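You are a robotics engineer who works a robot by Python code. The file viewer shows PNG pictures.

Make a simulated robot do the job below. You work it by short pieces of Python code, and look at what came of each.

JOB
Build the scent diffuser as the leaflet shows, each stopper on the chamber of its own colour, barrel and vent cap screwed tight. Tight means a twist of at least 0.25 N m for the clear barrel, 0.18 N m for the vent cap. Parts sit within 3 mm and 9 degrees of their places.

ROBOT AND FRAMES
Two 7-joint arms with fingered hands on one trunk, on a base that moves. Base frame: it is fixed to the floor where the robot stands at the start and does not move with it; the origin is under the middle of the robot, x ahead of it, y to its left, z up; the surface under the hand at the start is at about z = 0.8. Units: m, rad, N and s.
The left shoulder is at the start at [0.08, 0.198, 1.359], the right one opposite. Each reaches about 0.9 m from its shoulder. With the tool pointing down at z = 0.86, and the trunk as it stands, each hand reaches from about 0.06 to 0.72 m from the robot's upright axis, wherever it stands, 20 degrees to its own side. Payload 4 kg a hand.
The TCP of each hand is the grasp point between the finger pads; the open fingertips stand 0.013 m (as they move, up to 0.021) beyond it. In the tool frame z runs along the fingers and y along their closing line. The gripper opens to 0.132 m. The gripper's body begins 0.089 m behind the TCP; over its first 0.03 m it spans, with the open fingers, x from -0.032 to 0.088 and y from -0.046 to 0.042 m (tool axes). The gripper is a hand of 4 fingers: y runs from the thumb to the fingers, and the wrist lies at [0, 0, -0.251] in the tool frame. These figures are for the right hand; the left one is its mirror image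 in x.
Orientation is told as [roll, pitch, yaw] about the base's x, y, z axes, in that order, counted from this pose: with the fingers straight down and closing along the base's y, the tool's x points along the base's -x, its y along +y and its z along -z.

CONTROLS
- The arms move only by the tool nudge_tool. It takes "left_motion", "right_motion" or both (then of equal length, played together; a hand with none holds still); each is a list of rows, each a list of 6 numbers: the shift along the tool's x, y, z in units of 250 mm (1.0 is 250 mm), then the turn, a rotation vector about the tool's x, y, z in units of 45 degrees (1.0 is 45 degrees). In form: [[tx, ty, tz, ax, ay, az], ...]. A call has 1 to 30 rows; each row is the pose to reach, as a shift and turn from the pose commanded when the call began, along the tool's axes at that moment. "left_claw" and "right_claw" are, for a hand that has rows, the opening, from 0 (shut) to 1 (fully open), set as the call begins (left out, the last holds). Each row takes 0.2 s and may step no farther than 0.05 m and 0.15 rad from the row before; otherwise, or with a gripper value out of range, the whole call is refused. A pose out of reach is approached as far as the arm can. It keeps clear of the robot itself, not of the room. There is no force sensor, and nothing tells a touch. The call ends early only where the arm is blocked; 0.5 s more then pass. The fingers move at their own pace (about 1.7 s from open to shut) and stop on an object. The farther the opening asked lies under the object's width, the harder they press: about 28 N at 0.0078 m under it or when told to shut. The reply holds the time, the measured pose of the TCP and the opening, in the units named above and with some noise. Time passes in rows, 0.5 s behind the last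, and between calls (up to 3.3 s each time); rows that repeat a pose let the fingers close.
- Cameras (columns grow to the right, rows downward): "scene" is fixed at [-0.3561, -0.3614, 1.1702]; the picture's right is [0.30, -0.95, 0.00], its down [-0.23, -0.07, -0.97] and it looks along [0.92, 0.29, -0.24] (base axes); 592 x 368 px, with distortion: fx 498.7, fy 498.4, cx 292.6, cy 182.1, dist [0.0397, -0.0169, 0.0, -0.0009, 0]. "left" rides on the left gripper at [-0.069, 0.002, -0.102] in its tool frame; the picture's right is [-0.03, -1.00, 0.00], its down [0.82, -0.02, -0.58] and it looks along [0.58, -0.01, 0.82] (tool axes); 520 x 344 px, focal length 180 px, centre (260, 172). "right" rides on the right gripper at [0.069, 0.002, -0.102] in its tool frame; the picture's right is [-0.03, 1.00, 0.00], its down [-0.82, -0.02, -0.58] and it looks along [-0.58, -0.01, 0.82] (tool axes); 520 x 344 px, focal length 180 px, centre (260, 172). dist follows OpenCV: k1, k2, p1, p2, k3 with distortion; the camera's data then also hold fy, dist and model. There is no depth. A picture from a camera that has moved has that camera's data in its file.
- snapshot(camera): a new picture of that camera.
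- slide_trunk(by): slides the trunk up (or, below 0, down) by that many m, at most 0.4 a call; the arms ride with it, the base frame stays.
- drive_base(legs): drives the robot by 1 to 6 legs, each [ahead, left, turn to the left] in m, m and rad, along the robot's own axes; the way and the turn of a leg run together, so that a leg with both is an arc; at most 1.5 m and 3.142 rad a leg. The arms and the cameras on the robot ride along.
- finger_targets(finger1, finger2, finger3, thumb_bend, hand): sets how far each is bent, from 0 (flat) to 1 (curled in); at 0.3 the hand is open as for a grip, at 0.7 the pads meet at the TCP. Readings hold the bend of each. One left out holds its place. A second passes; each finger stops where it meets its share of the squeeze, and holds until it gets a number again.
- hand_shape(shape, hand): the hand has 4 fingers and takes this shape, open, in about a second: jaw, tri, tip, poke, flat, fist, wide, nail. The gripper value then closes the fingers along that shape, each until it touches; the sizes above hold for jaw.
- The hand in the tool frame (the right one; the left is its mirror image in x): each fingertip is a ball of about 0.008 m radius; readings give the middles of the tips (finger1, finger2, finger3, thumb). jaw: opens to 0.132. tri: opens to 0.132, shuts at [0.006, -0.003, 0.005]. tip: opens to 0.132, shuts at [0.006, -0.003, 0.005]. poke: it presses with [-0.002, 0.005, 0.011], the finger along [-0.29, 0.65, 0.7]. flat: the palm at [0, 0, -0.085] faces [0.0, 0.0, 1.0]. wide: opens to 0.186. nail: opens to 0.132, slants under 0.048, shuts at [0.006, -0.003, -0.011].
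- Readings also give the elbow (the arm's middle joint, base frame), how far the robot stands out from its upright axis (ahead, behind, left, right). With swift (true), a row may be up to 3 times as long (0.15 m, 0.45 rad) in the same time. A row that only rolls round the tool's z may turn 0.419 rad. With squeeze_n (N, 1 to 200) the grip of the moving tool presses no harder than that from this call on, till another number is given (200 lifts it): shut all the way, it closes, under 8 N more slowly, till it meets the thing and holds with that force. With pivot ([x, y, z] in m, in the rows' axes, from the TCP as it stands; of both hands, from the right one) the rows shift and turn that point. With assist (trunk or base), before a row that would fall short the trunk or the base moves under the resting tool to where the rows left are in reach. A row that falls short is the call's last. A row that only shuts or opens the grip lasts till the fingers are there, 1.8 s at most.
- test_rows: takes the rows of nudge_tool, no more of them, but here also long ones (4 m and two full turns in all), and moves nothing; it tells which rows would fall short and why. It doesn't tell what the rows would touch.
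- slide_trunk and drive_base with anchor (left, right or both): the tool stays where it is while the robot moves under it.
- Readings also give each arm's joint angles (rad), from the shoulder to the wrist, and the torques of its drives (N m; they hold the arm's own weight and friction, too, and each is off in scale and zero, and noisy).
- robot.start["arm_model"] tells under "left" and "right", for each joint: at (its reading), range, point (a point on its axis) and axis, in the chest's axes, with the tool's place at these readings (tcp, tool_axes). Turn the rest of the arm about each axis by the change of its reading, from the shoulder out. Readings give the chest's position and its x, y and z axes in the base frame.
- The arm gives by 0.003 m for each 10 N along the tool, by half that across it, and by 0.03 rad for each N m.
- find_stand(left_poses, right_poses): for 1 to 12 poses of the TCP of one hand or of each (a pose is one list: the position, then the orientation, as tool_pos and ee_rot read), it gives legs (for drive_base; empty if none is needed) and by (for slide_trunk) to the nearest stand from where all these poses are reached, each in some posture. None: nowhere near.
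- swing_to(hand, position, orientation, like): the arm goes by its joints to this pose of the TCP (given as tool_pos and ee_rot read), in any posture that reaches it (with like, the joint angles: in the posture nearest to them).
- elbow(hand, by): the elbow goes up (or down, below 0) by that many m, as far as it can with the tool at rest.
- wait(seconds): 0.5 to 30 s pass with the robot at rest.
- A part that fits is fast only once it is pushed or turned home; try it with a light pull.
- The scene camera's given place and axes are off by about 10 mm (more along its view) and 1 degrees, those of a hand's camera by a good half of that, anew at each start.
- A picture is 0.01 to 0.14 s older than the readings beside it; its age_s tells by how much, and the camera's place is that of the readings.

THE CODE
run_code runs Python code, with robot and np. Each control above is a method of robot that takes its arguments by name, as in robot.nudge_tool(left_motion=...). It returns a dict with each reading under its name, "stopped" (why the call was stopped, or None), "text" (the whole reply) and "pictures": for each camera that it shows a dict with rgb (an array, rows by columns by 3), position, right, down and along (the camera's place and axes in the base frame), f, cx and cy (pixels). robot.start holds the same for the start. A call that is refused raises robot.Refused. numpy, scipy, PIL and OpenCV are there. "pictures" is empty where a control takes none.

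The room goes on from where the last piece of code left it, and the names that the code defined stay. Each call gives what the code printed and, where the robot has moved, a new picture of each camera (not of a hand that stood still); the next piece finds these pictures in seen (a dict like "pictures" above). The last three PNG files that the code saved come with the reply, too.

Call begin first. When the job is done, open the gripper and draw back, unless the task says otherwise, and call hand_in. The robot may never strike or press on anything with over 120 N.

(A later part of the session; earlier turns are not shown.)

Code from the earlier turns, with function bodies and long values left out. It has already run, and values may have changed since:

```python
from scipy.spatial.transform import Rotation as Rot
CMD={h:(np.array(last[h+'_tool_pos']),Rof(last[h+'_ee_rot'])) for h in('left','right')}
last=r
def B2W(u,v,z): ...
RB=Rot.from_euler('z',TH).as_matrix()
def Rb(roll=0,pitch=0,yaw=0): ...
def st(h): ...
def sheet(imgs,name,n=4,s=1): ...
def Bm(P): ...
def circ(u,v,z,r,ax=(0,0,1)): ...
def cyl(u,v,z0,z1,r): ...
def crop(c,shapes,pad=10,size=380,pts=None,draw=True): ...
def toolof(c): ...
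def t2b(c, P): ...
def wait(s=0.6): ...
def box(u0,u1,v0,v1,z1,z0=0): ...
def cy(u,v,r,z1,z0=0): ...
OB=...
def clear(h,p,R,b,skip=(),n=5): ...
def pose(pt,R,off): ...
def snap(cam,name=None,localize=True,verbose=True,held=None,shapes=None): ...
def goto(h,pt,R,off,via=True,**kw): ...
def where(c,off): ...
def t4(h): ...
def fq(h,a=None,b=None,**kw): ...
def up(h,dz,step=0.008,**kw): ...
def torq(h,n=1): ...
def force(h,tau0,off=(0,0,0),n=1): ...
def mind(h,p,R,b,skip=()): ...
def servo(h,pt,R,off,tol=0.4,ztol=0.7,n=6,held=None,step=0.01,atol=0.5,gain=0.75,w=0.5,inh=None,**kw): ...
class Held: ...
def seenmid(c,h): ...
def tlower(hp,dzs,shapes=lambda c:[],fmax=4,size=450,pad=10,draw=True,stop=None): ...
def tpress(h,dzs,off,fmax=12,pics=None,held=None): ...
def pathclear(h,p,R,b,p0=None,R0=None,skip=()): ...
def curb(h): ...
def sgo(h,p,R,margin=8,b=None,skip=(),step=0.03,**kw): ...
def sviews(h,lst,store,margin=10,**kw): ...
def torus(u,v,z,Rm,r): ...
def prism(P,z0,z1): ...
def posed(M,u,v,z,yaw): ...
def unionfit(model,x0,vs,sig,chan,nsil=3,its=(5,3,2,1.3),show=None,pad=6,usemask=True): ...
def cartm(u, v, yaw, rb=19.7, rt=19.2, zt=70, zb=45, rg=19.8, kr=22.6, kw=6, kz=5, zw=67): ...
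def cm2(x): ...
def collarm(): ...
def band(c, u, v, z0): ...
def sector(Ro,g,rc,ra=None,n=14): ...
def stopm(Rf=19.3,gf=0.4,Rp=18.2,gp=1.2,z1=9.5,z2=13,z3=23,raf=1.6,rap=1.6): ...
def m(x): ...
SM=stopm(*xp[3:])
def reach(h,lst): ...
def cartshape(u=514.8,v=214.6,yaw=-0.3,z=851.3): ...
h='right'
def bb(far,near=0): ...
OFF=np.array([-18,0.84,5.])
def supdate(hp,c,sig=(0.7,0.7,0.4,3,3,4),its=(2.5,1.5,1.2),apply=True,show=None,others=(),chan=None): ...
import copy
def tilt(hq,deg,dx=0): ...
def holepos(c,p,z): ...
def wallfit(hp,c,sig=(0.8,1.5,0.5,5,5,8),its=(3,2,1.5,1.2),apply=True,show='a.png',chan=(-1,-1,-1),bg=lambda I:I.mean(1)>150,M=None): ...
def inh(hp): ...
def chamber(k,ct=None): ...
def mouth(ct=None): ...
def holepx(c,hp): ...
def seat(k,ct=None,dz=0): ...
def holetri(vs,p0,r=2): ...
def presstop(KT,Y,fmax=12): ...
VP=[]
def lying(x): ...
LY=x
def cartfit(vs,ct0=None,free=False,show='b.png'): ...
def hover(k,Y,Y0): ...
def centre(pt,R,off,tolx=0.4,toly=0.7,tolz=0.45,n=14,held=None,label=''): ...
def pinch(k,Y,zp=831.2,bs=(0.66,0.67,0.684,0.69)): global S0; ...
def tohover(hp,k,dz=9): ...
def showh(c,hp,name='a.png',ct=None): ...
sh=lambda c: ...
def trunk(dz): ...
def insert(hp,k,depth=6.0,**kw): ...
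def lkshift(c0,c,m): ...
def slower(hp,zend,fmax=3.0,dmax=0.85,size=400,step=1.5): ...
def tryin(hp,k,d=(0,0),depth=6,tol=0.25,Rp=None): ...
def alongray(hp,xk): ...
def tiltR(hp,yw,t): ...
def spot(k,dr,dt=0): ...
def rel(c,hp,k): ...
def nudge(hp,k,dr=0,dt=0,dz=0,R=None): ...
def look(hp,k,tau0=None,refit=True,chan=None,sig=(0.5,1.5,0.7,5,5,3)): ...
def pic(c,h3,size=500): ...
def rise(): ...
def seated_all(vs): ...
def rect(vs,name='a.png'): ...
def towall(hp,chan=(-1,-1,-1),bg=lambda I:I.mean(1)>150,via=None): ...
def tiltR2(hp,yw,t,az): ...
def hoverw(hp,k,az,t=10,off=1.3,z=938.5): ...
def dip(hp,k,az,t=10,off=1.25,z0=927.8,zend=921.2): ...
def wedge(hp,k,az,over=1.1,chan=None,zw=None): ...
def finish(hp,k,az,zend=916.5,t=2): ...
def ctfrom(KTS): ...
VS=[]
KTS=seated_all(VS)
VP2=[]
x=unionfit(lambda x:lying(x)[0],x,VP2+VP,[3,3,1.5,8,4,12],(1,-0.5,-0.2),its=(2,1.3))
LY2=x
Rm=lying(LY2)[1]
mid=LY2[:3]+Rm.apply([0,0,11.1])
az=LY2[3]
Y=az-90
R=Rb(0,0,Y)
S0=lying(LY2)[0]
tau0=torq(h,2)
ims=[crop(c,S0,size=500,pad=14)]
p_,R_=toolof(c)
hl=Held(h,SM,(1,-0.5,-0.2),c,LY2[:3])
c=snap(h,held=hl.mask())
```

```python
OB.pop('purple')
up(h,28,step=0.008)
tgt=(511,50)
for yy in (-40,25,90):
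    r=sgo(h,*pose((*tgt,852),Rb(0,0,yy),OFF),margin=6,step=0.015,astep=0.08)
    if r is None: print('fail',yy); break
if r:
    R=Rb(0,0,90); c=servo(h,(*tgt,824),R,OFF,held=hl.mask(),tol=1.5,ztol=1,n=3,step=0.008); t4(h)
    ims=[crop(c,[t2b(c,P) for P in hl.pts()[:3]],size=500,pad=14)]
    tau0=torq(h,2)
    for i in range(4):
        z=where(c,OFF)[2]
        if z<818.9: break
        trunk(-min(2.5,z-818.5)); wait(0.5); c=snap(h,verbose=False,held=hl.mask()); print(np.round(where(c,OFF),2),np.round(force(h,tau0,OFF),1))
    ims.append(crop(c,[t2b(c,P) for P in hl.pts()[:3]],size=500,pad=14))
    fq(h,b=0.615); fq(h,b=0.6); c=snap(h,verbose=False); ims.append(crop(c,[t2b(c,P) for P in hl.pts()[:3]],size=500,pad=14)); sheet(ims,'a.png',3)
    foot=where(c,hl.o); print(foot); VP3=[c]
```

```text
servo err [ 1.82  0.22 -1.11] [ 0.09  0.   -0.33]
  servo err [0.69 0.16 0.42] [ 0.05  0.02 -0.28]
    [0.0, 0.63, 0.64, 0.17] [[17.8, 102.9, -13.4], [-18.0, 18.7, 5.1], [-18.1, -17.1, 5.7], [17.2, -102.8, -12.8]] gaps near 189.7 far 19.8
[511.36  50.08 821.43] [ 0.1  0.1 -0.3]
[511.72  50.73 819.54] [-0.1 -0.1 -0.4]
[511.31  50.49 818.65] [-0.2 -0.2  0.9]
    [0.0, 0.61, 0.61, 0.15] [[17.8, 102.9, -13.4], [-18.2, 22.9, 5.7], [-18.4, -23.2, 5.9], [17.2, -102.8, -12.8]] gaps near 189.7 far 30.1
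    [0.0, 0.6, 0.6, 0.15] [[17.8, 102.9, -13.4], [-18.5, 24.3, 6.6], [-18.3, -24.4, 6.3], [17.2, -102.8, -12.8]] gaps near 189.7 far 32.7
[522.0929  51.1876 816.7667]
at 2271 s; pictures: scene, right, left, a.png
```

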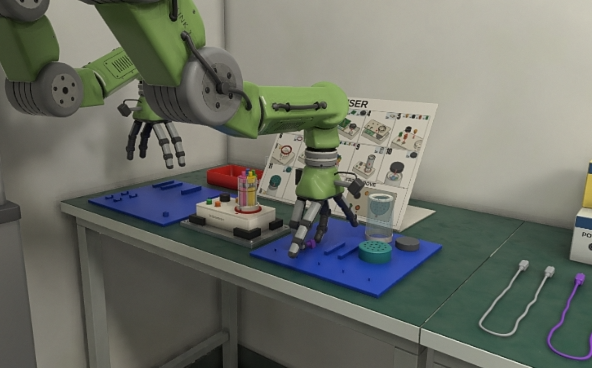

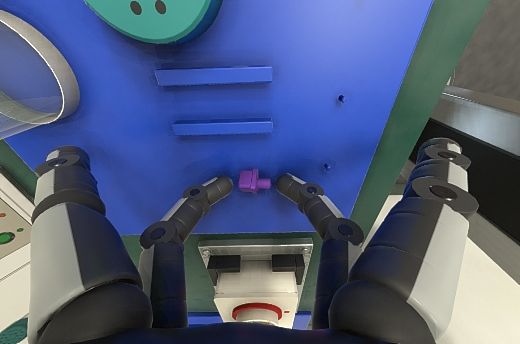

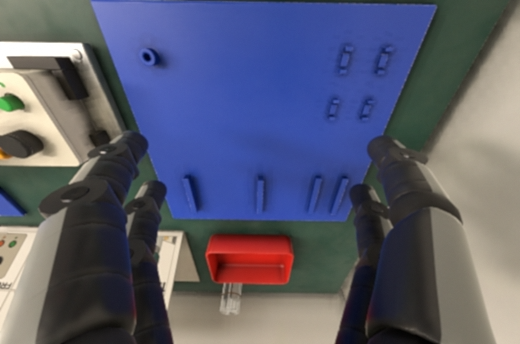

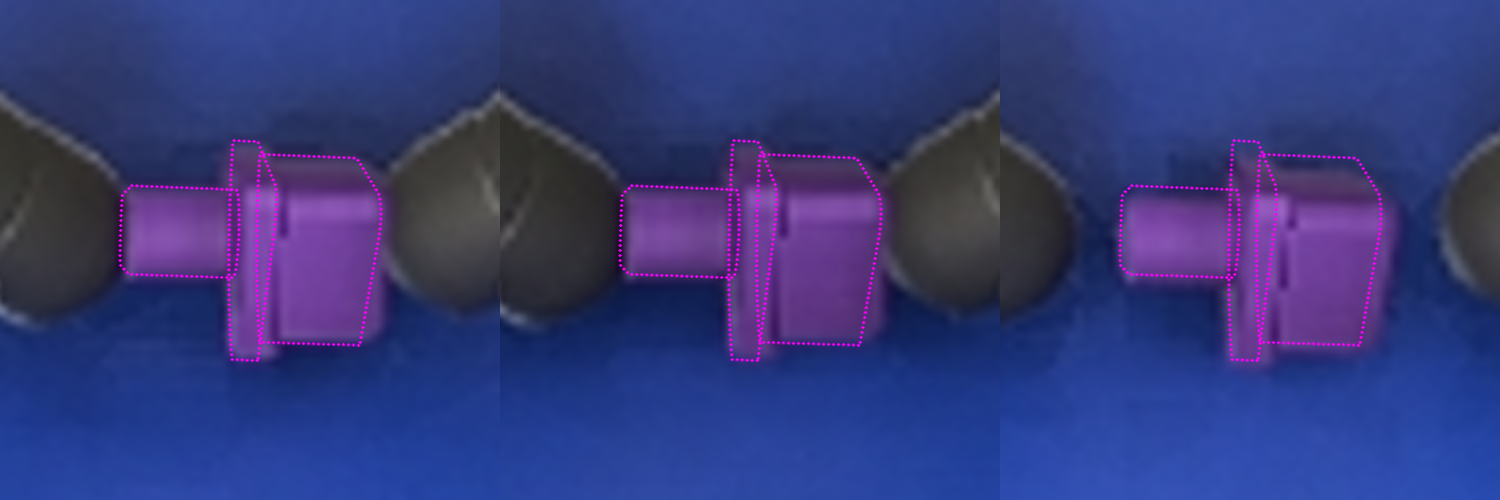

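```python
up(h,30,step=0.008); dz=(1.424-last['chest position'][2])*1e3
if dz>3: trunk(dz)
fq(h,b=0.63); OB['purple']=box(497,525,38,64,826)
VP3=[]
for uvz,rpy in [((505,50,865),(0,0,20)),((505,50,865),(0,0,90)),((500,51,880),(0,30,150)),((485,51,865),(0,62,180)),((488,51,835),(0,62,180))]:
    r=sgo(h,*pose(uvz,Rb(*rpy),OFF),margin=7,step=0.02,astep=0.1)
    if r is None: print('skip',uvz); continue
    wait(0.6); VP3.append(snap(h))
x=unionfit(lambda x:lying(x)[0],[522,51,814.9,180,4.7,-20],VP3,[3,3,1.5,8,4,12],(1,-0.5,-0.2),its=(4,3,2,1.3),show='a.png'); LY3=x; st(h); t4(h)
```

```text
[0.0, 0.62, 0.63, 0.16] [[17.8, 102.9, -13.4], [-18.7, 20.6, 5.7], [-17.0, -20.6, 5.9], [17.2, -102.8, -12.8]] gaps near 189.7 far 25.2
loc right pts 40 / 47 edges 74 / 78 shift [ 0.4 -0.1 -0.5] [-0.2  0.1 -1.1]
loc right pts 1 / 1 edges 59 / 62 shift [ 0.2 -0.1 -0.2] [ 0.2 -0.1  0.1]
loc right pts 36 / 41 edges 74 / 76 shift [0.3 0.8 0.3] [ 0.1 -0.8 -0.5]
loc right pts 98 / 114 edges 250 / 301 shift [ 0.9  0.3 -0.1] [ 1.3  0.5 -0.6]
goal too tight (6.0, 'purple', 'f2d')
skip (488, 51, 835)
fit [523.42  52.16 813.69 181.85   7.51 -17.96] n 175 med 0.18
right uvz [0.4878 0.0521 0.8846] rpy [ -0.3  62.  179.8] w 0.1915 err mm [-1.2  0.2  1.4] deg [0.2 0.  0.1] q [-0.25 -0.78  0.35  1.66  2.11  0.29 -0.58]
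    [0.0, 0.63, 0.63, 0.16] [[17.8, 102.9, -13.4], [-18.7, 20.6, 5.7], [-17.0, -20.6, 5.9], [17.2, -102.8, -12.8]] gaps near 189.7 far 25.2
at 2289 s; pictures: scene, right, a.png
```

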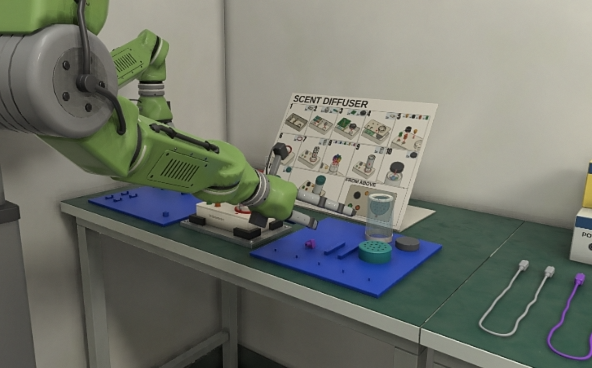

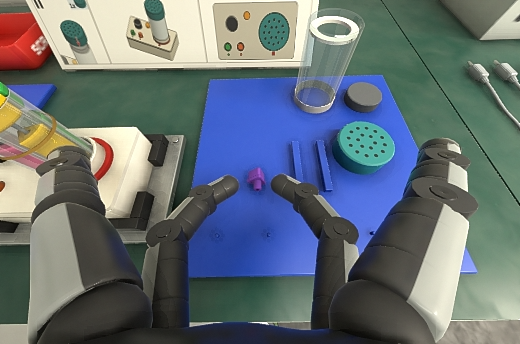

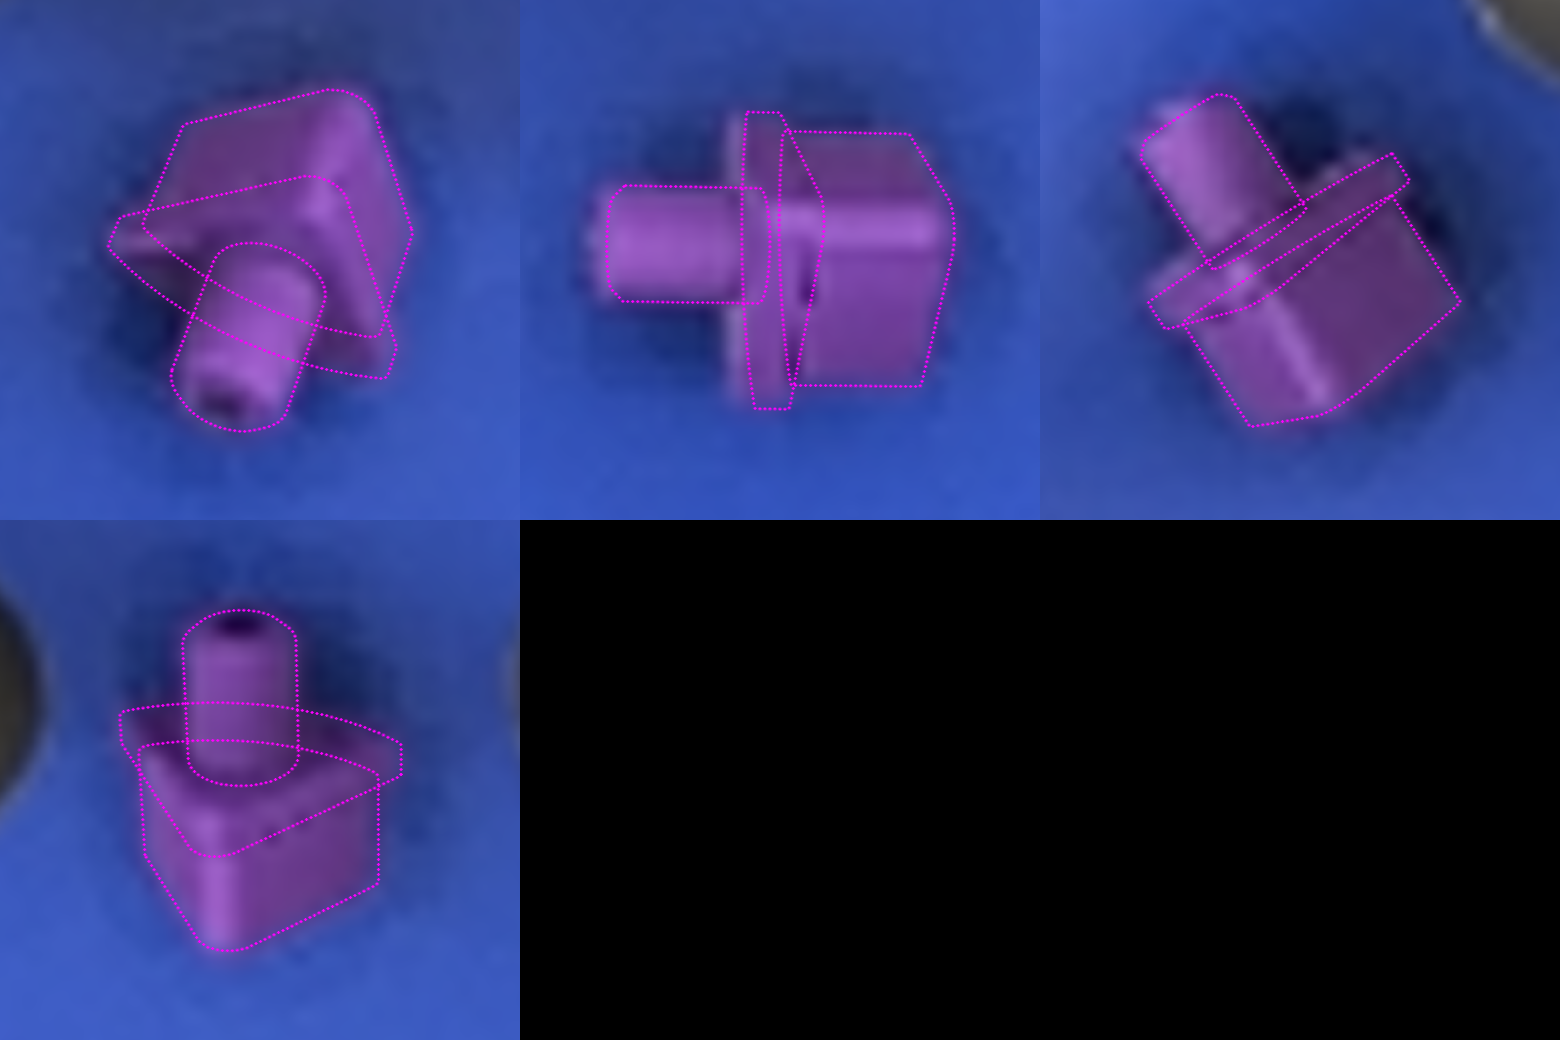

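```python
SM2=[prism(sector(19.2,0.55,0.8,1.6),9.2,12.4),prism(sector(18.0,1.4,1.0,1.6),-0.7,9.2),np.vstack([cyl(0,0,12.4,22.3,4),circ(0,0,23.1,3.2)]),circ(0,0,23.1,1.6)]
def lying(x,M=None):
    M=SM2 if M is None else M
    Rm=Rot.from_euler('z',x[3],degrees=True)*Rot.from_euler('y',90-x[4],degrees=True)*Rot.from_euler('z',x[5],degrees=True)
    return [Rm.apply(P)+x[:3] for P in M[:3]],Rm
x=unionfit(lambda x:lying(x)[0],LY3+[-0.8,0,0.3,0,-1,0],VP3,[3,3,1.5,8,4,12],(1,-0.5,-0.2),its=(3,2,1.3),show='a.png'); LY3=x
Rm=lying(x)[1]; PP=x[:3]+Rm.apply([0,0,22.0]); print(PP,np.vstack(lying(x)[0]).min(0))
res_=[]
for uu in (480,500,520,540):
    for vv in (40,55,70,85):
        for yy in (60,90,120,150,180):
            res_.append((mind(h,*pose((uu,vv,831),Rb(0,-21,yy),OFF),bb(0.64),skip=('purple',)),uu,vv,yy))
for r_ in sorted(res_,reverse=True)[:14]: print(r_)
print([r_ for r_ in res_ if r_[1:3]==(500,55)])
```

```text
fit [522.79  52.02 813.89 181.65   8.64 -18.48] n 195 med 0.24
[501.0438  51.3932 817.1917] [499.4675  42.9606 806.7734]
((13.3, 'mat', 'f2nail'), 540, 85, 90)
((13.3, 'mat', 'f2nail'), 540, 70, 90)
((13.3, 'mat', 'f2nail'), 520, 85, 90)
((13.3, 'mat', 'f2nail'), 520, 85, 60)
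((13.3, 'mat', 'f2nail'), 520, 70, 90)
((13.3, 'mat', 'f2nail'), 520, 70, 60)
((13.3, 'mat', 'f2nail'), 520, 55, 60)
((13.3, 'mat', 'f2nail'), 500, 85, 90)
((13.3, 'mat', 'f2nail'), 500, 70, 90)
((13.3, 'mat', 'f2nail'), 500, 55, 90)
((13.3, 'mat', 'f2nail'), 480, 70, 120)
((12.7, 'barrel', 'body'), 500, 40, 120)
((11.9, 'pin1', 'f2d'), 480, 55, 90)
((11.3, 'pin3', 'f1d'), 480, 70, 150)
[((4.4, 'cap', 'thd'), 500, 55, 60), ((13.3, 'mat', 'f2nail'), 500, 55, 90), ((8.2, 'barrel', 'body'), 500, 55, 120), ((-3.4, 'barrel', 'body'), 500, 55, 150), ((-4.1, 'cap', 'f1d'), 500, 55, 180)]
at 2289 s; pictures: a.png
```

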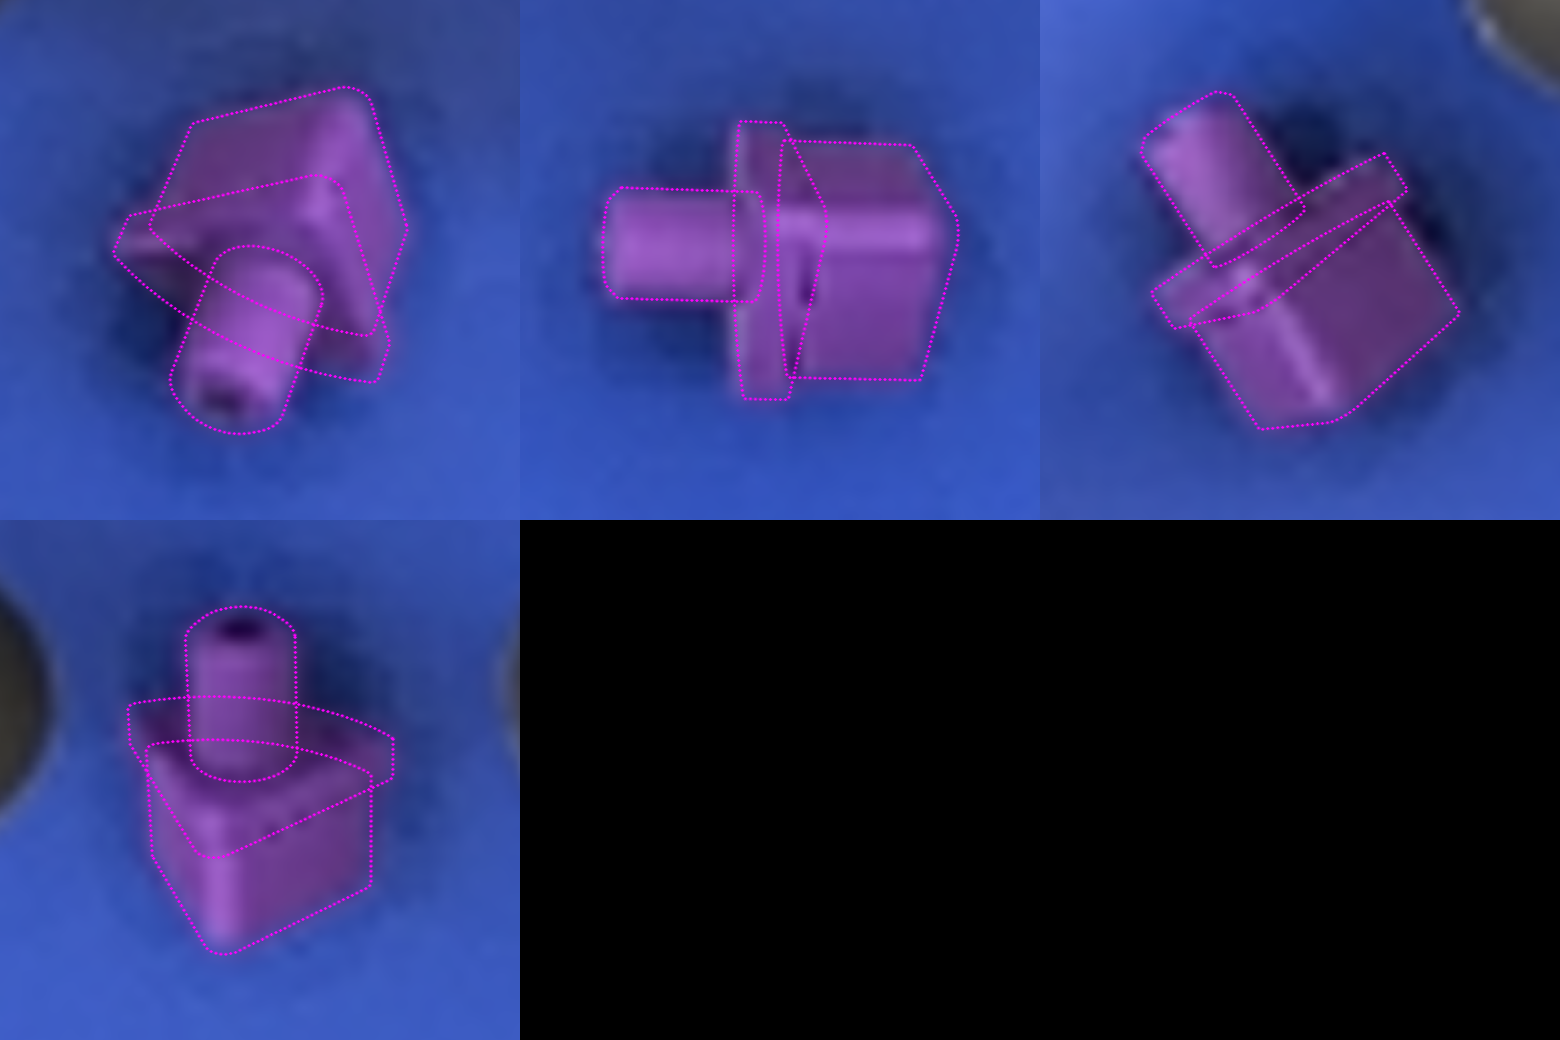

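```python
R=Rb(0,62,LY3[3]); PP[2]=817.0; S0=lying(LY3)[0]
print(mind(h,*pose(PP,R,OFF),bb(0.64),skip=('purple','mat')),mind(h,*pose(PP+[0,0,15],R,OFF),bb(0.63),skip=('purple','mat')))
goto(h,PP+[-3,0,25],R,OFF,step=0.01); fq(h,b=0.64)
c=servo(h,PP+[0,0,10],R,OFF,tol=1,ztol=1,n=3)
tau0=torq(h,2)
c=centre(PP,R,OFF,tolx=0.4,toly=0.8,tolz=0.55,n=16); print(np.round(where(c,OFF)-PP,2),np.round(force(h,tau0,OFF),1))
ims=[crop(c,S0,size=500,pad=12)]
if c['good']:
    p_,R_=toolof(c); hl=Held(h,SM2,(1,-0.5,-0.2),c,LY3[:3]); hl.R=R_.T@RB@lying(LY3)[1].as_matrix()
    for b in (0.66,0.672,0.684,0.69):
        fq(h,b=b); c=snap(h,verbose=False); ims.append(crop(c,S0,size=500,pad=12))
    trunk(4); wait(0.8); c=snap(h,held=hl.mask()); t4(h)
    ims.append(crop(c,[t2b(c,P) for P in hl.pts()],size=500,pad=12))
sheet(ims,'a.png',3)
```

```text
(6.3, 'railA', 'f2m') (14.0, 'railA', 'f2d')
    [0.0, 0.64, 0.64, 0.17] [[17.8, 102.9, -13.4], [-17.3, 18.0, 5.7], [-18.2, -17.5, 6.1], [17.2, -102.8, -12.8]] gaps near 189.7 far 19.5
  servo err [-0.2   1.17  1.3 ] [0.05 0.07 0.14]
  servo err [-1.24  0.49  0.71] [0.01 0.14 0.09]
  servo err [ 0.49 -0.07  0.72] [0.03 0.05 0.15]
  e(tool) [0.08 0.86 1.12];  e(tool) [-0.28 -0.48  0.2 ];
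[ 0.03  0.48 -0.34] [-0.6  0.   4.8]
    [0.0, 0.64, 0.66, 0.17] [[17.8, 102.9, -13.4], [-17.3, 18.0, 5.7], [-17.9, -15.6, 5.0], [17.2, -102.8, -12.8]] gaps near 189.7 far 17.6
    [0.0, 0.64, 0.67, 0.18] [[17.8, 102.9, -13.4], [-17.3, 18.0, 5.7], [-18.1, -13.2, 4.5], [17.2, -102.8, -12.8]] gaps near 189.7 far 15.2
    [0.0, 0.63, 0.68, 0.18] [[17.8, 102.9, -13.4], [-18.6, 19.2, 6.0], [-17.7, -11.0, 5.3], [17.2, -102.8, -12.8]] gaps near 189.7 far 14.2
    [0.0, 0.64, 0.69, 0.18] [[17.8, 102.9, -13.4], [-17.6, 18.1, 6.3], [-17.9, -8.6, 4.3], [17.2, -102.8, -12.8]] gaps near 189.7 far 10.8
loc right pts 43 / 54 edges 160 / 220 shift [ 0.2  0.9 -0.6] [ 1.1 -0.5 -0.9]
    [0.0, 0.64, 0.69, 0.18] [[17.8, 102.9, -13.4], [-17.9, 16.3, 4.7], [-17.9, -8.6, 4.3], [17.2, -102.8, -12.8]] gaps near 189.7 far 8.9
at 2302 s; pictures: scene, right, left, a.png
```

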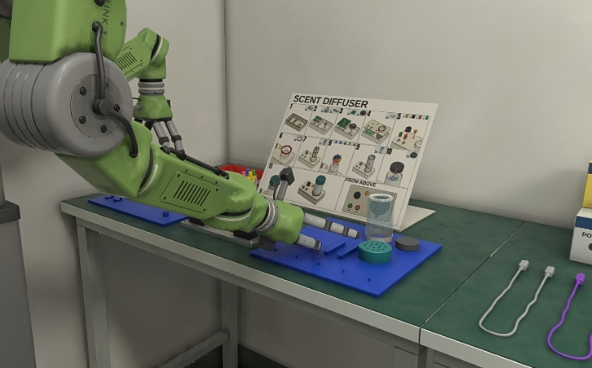

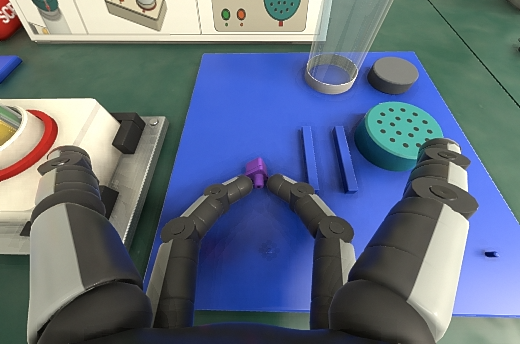

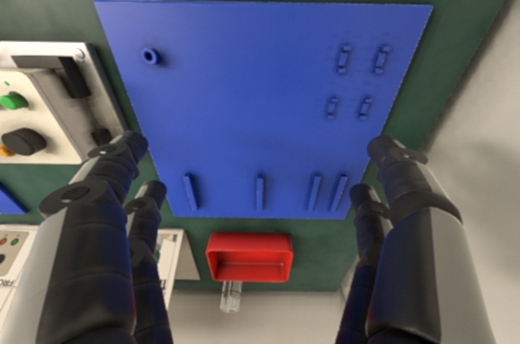

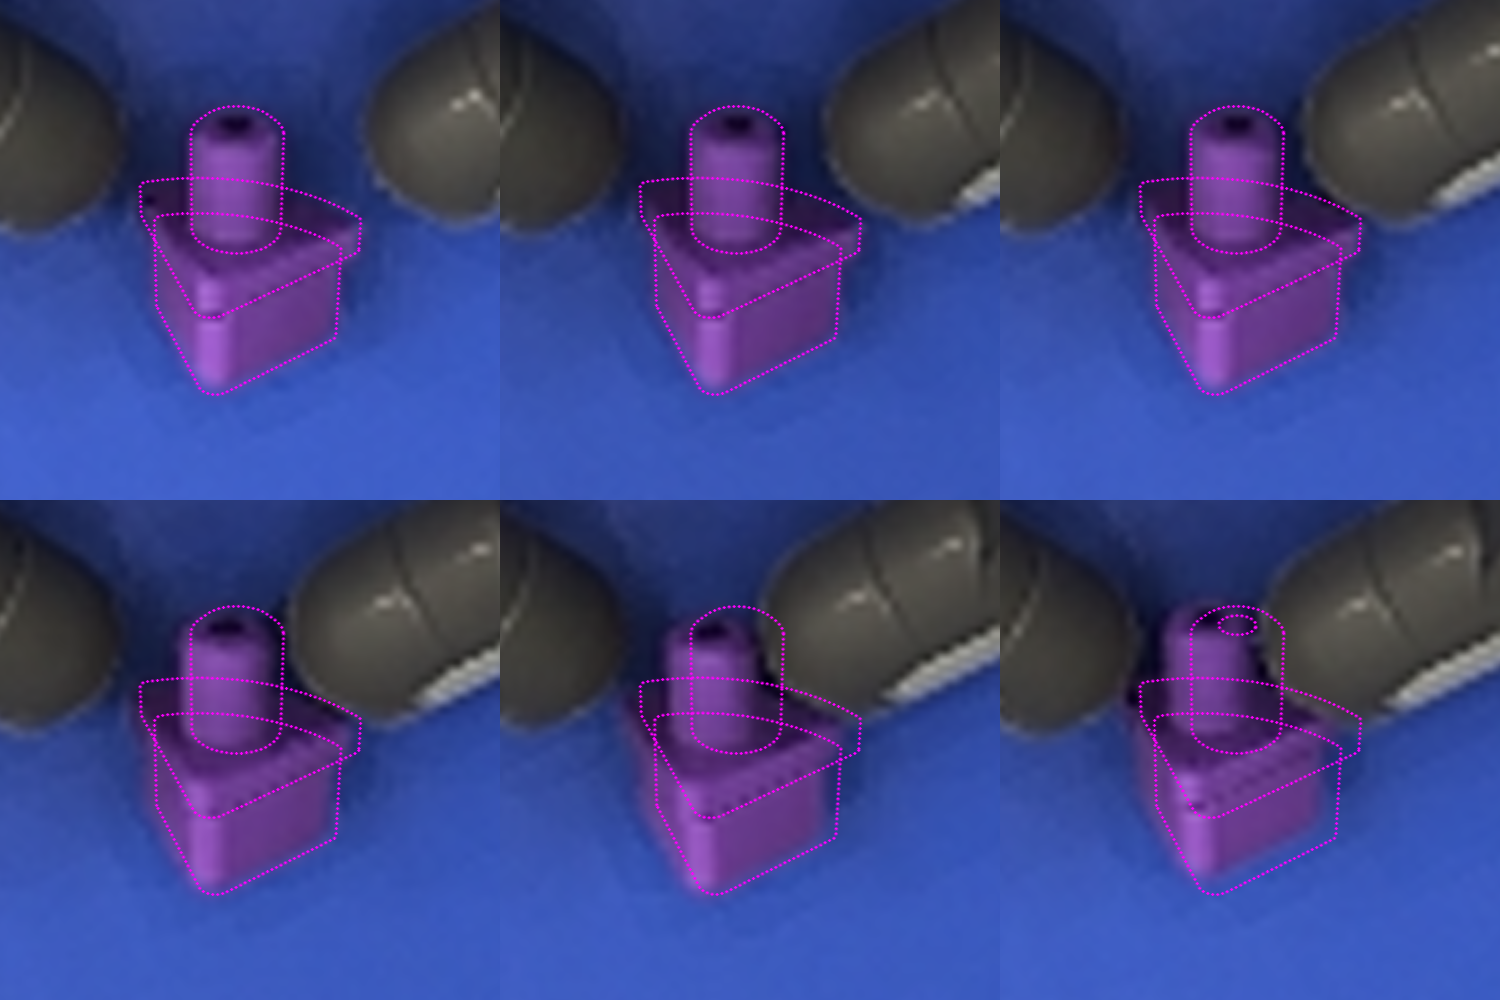

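```python
fq(h,b=0.64); trunk(3); wait(0.5); V=[snap(h)]
print(where(V[0],OFF))
goto(h,PP+[-8,0,28],R,OFF,step=0.01); wait(0.6); V.append(snap(h))
x=unionfit(lambda x:lying(x)[0],LY3+[0,-2,0,0,0,0],V,[2,3,0.15,8,0.5,10],(1,-0.5,-0.2),its=(4,3,2,1.3),show='b.png'); LY4=x
Rm=lying(x)[1]; PP=x[:3]+Rm.apply([0,0,22.0]); print(PP); S0=lying(LY4)[0]
R=Rb(0,62,LY4[3]); PP[2]=817.6
print(mind(h,*pose(PP,R,OFF),bb(0.64),skip=('purple','mat')))
c=servo(h,PP+[0,0,10],R,OFF,tol=1,ztol=1,n=3)
c=centre(PP+[0,0,2.2],R,OFF,tolx=0.6,toly=0.6,tolz=0.45,n=16); tau0=torq(h,3)
for i in range(5):
    e=where(c,OFF)-PP; F=force(h,tau0,OFF); print(np.round(e,2),np.round(F,1))
    if e[2]<0.25 or F[2]>1.2: break
    trunk(-min(0.9,e[2])); wait(0.5); c=snap(h,verbose=False)
sheet([crop(c,S0,size=600,pad=12)],'a.png',1)
```

```text
[0.0, 0.64, 0.66, 0.18] [[17.8, 102.9, -13.4], [-18.0, 18.2, 6.2], [-18.4, -14.6, 5.4], [17.2, -102.8, -12.8]] gaps near 189.7 far 16.8
loc right pts 47 / 54 edges 184 / 219 shift [ 0.7  1.  -0.4] [ 0.6 -0.4 -0.5]
[501.1472  51.634  820.4723]
loc right pts 74 / 90 edges 212 / 267 shift [ 0.1  0.8 -0.5] [ 1.  -0.1 -0.4]
fit [523.31  50.7  813.84 183.92   8.69 -18.57] n 99 med 0.22
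[501.6111  49.2106 817.1638]
(3.4, 'railA', 'f2m')
  servo err [-0.53  1.7  -2.37] [ 0.2  -0.29 -0.23]
  servo err [ 0.81 -0.42  0.02] [ 0.19 -0.32 -0.26]
  e(tool) [-0.26  1.31  0.17];  e(tool) [0.35 0.35 0.16];
[ 0.33 -0.33  2.43] [-1.5 -0.2  1.2]
at 2312 s; pictures: scene, right, b.png, a.png
```

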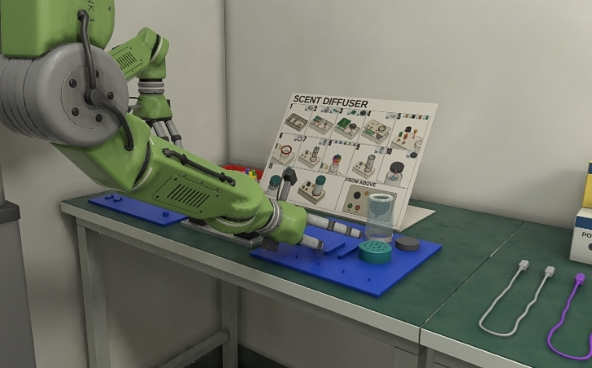

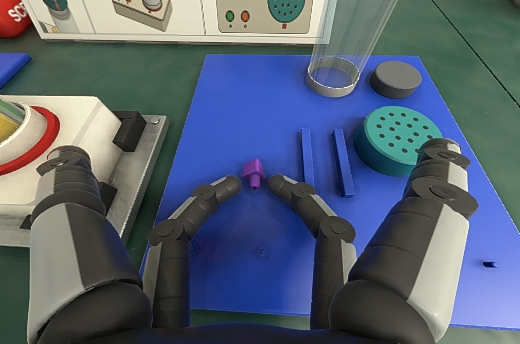

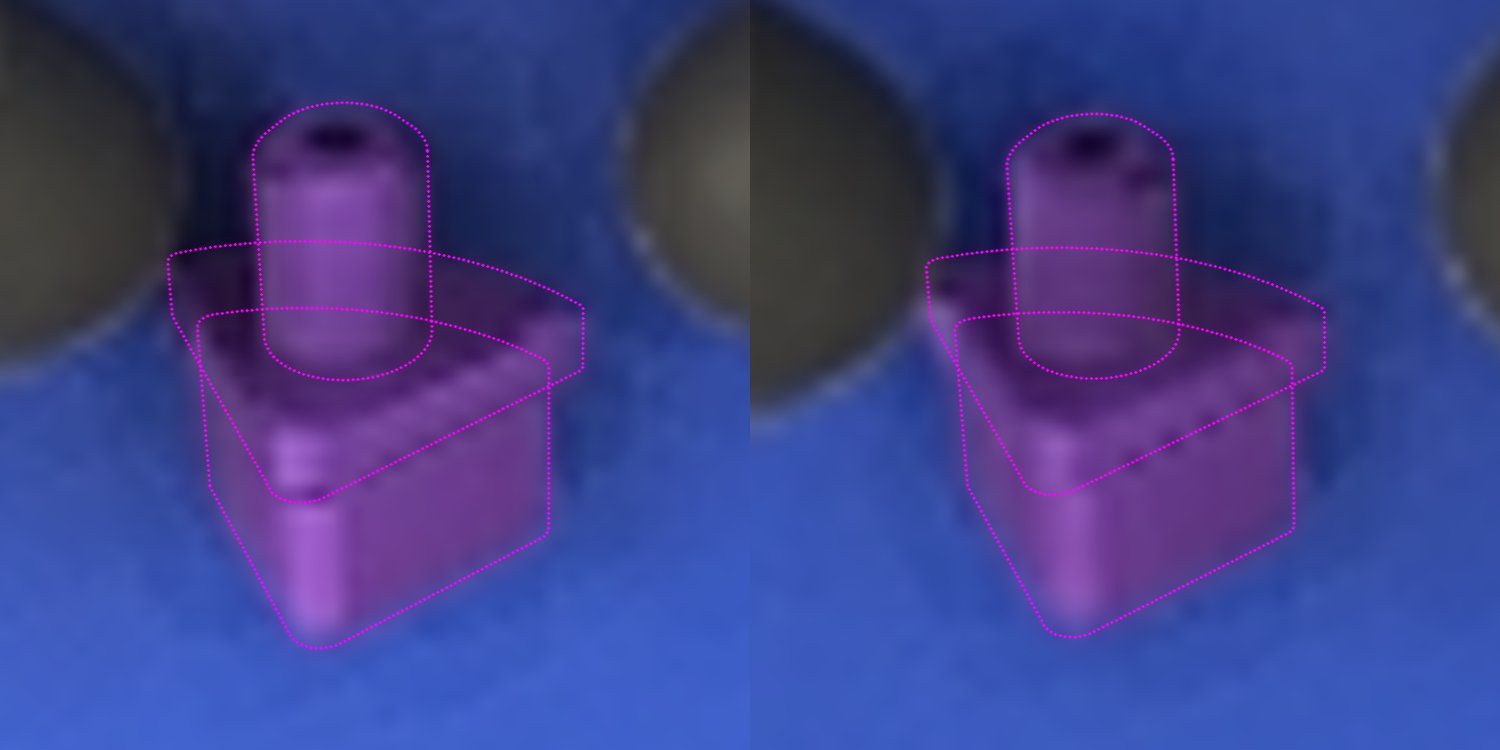

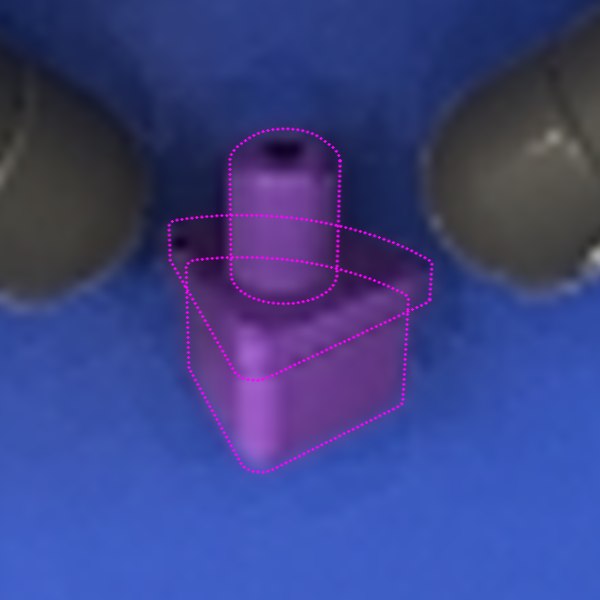

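```python
fq(h,b=0.661); wait(0.5); c=snap(h,verbose=False); tau0=torq(h,3)
for i in range(6):
    e=where(c,OFF)-PP; F=force(h,tau0,OFF,n=2); print(np.round(e,2),np.round(F,1),np.round(Bm(toolof(c)[0]-CMD[h][0]),1))
    if e[2]<0.0 or F[2]>1.8: break
    trunk(-min(0.9,e[2]+0.3)); wait(0.5); c=snap(h,verbose=False)
t4(h); sheet([crop(c,S0,size=600,pad=12)],'a.png',1)
```

```text
[0.0, 0.66, 0.66, 0.18] [[17.8, 102.9, -13.4], [-17.6, 15.3, 6.0], [-18.1, -15.4, 5.3], [17.2, -102.8, -12.8]] gaps near 189.7 far 14.7
[ 0.33 -0.33  2.38] [-1.5 -0.4  1.7] [-0.1 -0.1 -0. ]
[-0.45 -0.35  1.25] [-0.3  0.   0.1] [-0.9 -0.1 -0.3]
[-0.01 -0.83  0.39] [-0.   0.1 -0.1] [-0.4 -0.6 -0.2]
[ 0.43 -0.24 -0.47] [ 0.7  0.3 -0.7] [ 0.  -0.  -0.4]
    [0.0, 0.66, 0.66, 0.18] [[17.8, 102.9, -13.4], [-17.6, 15.3, 6.0], [-18.1, -15.4, 5.3], [17.2, -102.8, -12.8]] gaps near 189.7 far 14.7
at 2320 s; pictures: scene, a.png
```

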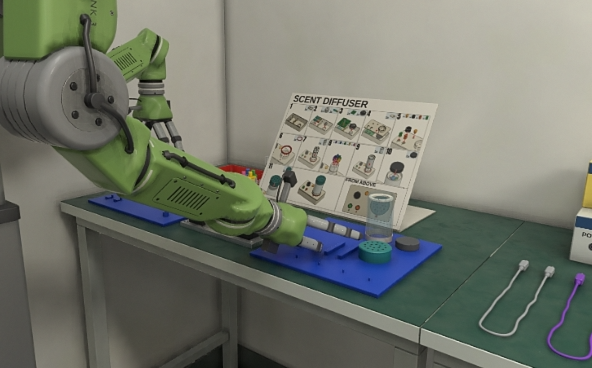

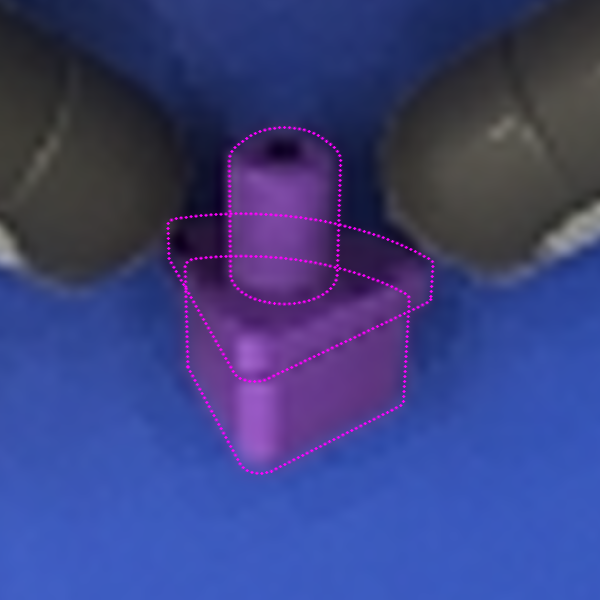

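```python
p_,R_=toolof(c); hl=Held(h,SM2,(1,-0.5,-0.2),c,LY4[:3]); hl.R=R_.T@RB@lying(LY4)[1].as_matrix()
ims=[]
for b in (0.672,0.684,0.69):
    fq(h,b=b); c=snap(h,verbose=False); ims.append(crop(c,S0,size=500,pad=12))
trunk(4); wait(0.8); c=snap(h,held=hl.mask()); t4(h)
ims.append(crop(c,[t2b(c,P) for P in hl.pts()],size=500,pad=12))
up(h,6,step=0.003); wait(1.5); c=snap(h,held=hl.mask()); t4(h)
ims.append(crop(c,[t2b(c,P) for P in hl.pts()],size=500,pad=12))
sheet(ims,'a.png',3)
```

```text
[0.0, 0.67, 0.67, 0.18] [[17.8, 102.9, -13.4], [-18.2, 13.2, 5.8], [-17.5, -13.1, 5.0], [17.2, -102.8, -12.8]] gaps near 189.7 far 10.3
    [0.0, 0.68, 0.68, 0.19] [[17.8, 102.9, -13.4], [-16.9, 10.6, 5.7], [-18.7, -11.8, 5.7], [17.2, -102.8, -12.8]] gaps near 189.7 far 6.5
    [0.0, 0.68, 0.69, 0.19] [[17.8, 102.9, -13.4], [-16.9, 10.6, 5.7], [-17.6, -10.0, 5.4], [17.2, -102.8, -12.8]] gaps near 189.7 far 4.6
loc right pts 40 / 55 edges 192 / 223 shift [ 1.2  1.1 -0.6] [ 1.7 -1.  -1.4]
    [0.0, 0.68, 0.69, 0.19] [[17.8, 102.9, -13.4], [-16.9, 10.6, 5.7], [-17.6, -10.0, 5.4], [17.2, -102.8, -12.8]] gaps near 189.7 far 4.6
loc right pts 56 / 72 edges 168 / 218 shift [ 0.   1.3 -0.8] [ 2.  -1.  -0.2]
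    [0.0, 0.68, 0.69, 0.19] [[17.8, 102.9, -13.4], [-16.9, 10.6, 5.7], [-17.6, -10.0, 5.4], [17.2, -102.8, -12.8]] gaps near 189.7 far 4.6
at 2329 s; pictures: scene, right, a.png
```

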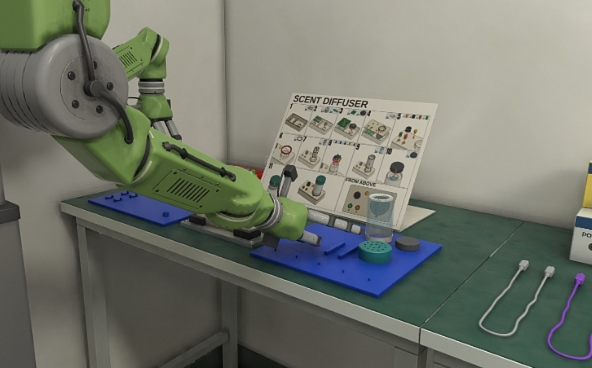

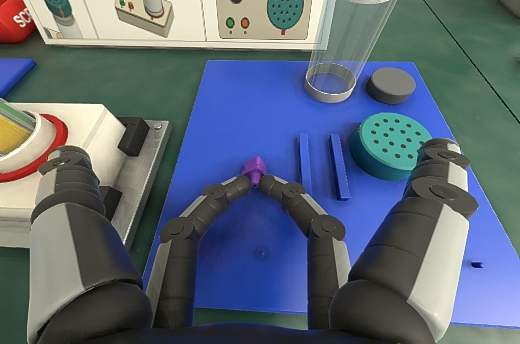

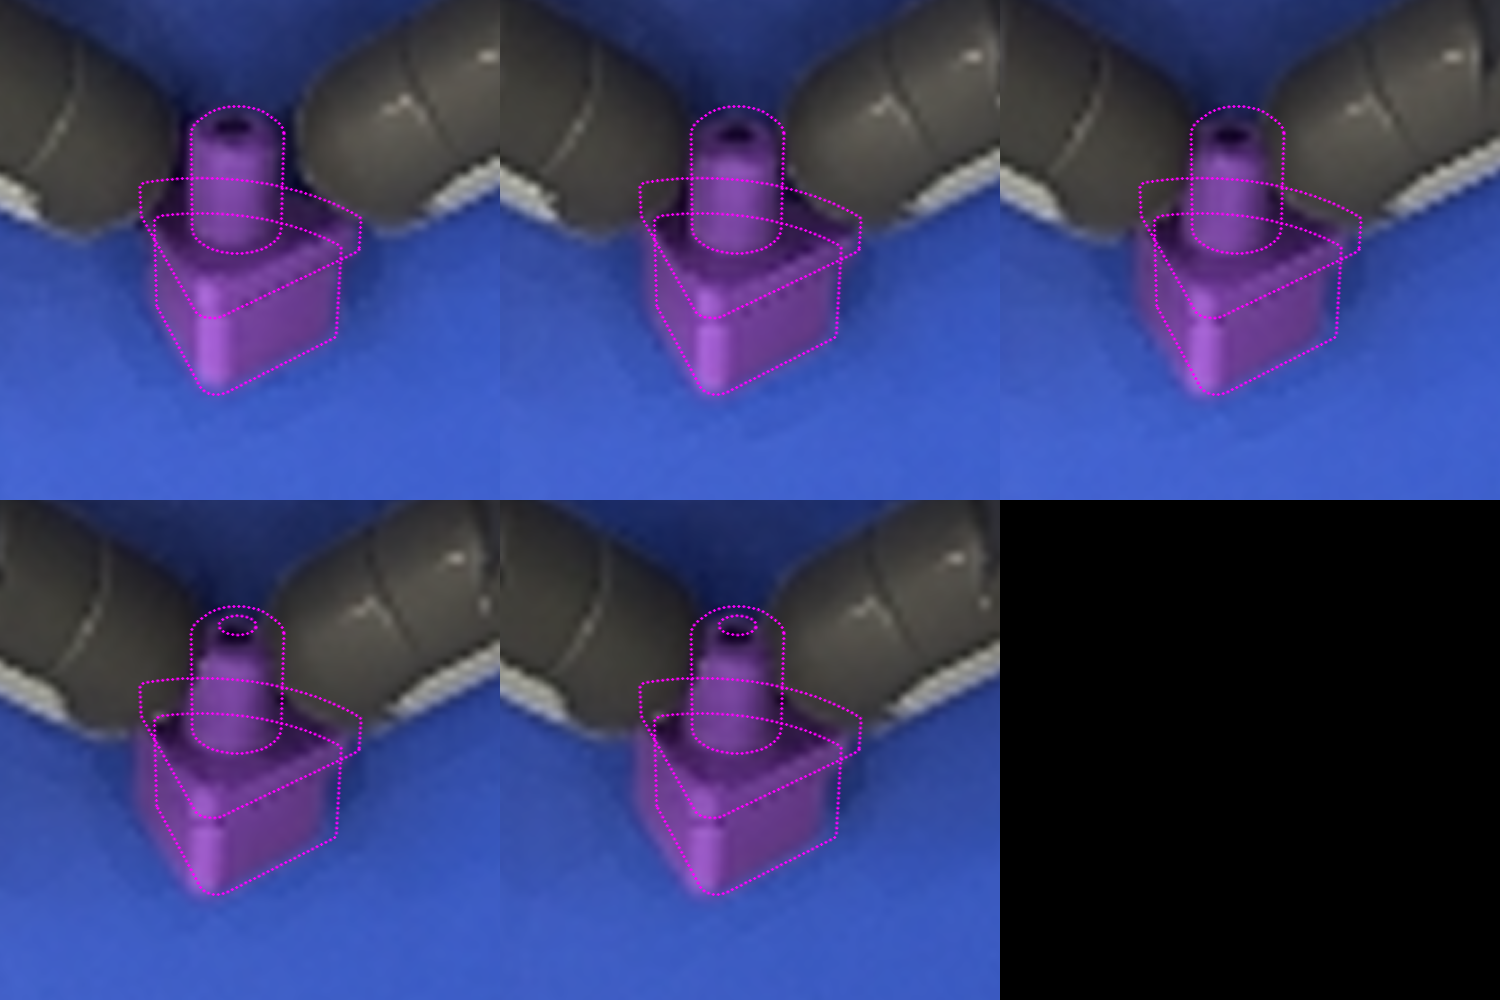

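```python
OB.pop('purple',None); k='purple'
PUCH=[(1,-0.5,-0.2)]*3+[(-1,-1,-1)]
hl.o=hl.o+[0,0.8,0.5]
x=supdate(hl,c,sig=(0.7,1.2,0.7,4,4,5),its=(2.5,1.5,1.2),chan=PUCH); inh(hl)
trunk(-4); up(h,45,step=0.01)
for uvz,rpy in [((500,55,885),(0,30,150)),((508,65,885),(0,0,110))]:
    r=sgo(h,*pose(uvz,Rb(*rpy),OFF),margin=8,step=0.015,astep=0.07)
# upright tool orientation with tool yaw near 90
best=min((np.linalg.norm(Rot.from_matrix(hl.toolR(yw)@Rb(0,-20,90).T).as_rotvec()),yw) for yw in range(-180,180,2)); yw=best[1]; Rp=hl.toolR(yw); print(best)
print(mind(h,*pose((515,72,809),Rp,hl.o),bb(0.64)))
r=sgo(h,*pose((515,72,835),Rp,hl.o),margin=8,step=0.015,astep=0.07)
c=servo(h,(515,72,815),Rp,hl.o,held=hl.mask(),tol=1.5,ztol=1,n=3,step=0.008); t4(h)
h3=copy.deepcopy(hl); x=supdate(h3,c,sig=(0.7,1.2,0.7,4,4,5),its=(2.5,1.5,1.2),chan=PUCH,show='a.png'); h3.state(c); st(h)
```

```text
fit [-0.19  0.67 -0.28  3.43 -0.31  4.19] n 53 med 0.18
foot [-10.93   2.02  26.19] knob top [-17.87   0.79   4.51] rot(level tool) [  3.24  17.73 -15.14]
(np.float64(0.06661618695912042), 76)
(12.6, 'mat', 'f2nail')
  servo err [ 0.36 -1.78 -0.76] [ 0.07 -0.03 -0.01]
  servo err [ 0.23  0.3  -0.29] [ 0.11 -0.04 -0.04]
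    [0.0, 0.68, 0.69, 0.19] [[17.8, 102.9, -13.4], [-18.6, 10.1, 4.9], [-17.6, -10.0, 5.4], [17.2, -102.8, -12.8]] gaps near 189.7 far 4.1
fit [-0.25  0.56 -0.19  1.14 -1.56  2.37] n 57 med 0.24
part at [514.63  72.19 814.52] rot [ 1.09 -1.71 78.31]
right uvz [0.5172 0.0532 0.836 ] rpy [ -3.3 -17.8  91.1] w 0.1916 err mm [ 1.2 -0.6 -0.5] deg [ 0.1 -0.  -0.1] q [ 0.12 -0.3   0.7   1.16  2.86  1.87 -0.75]
at 2342 s; pictures: scene, right, left, a.png
```

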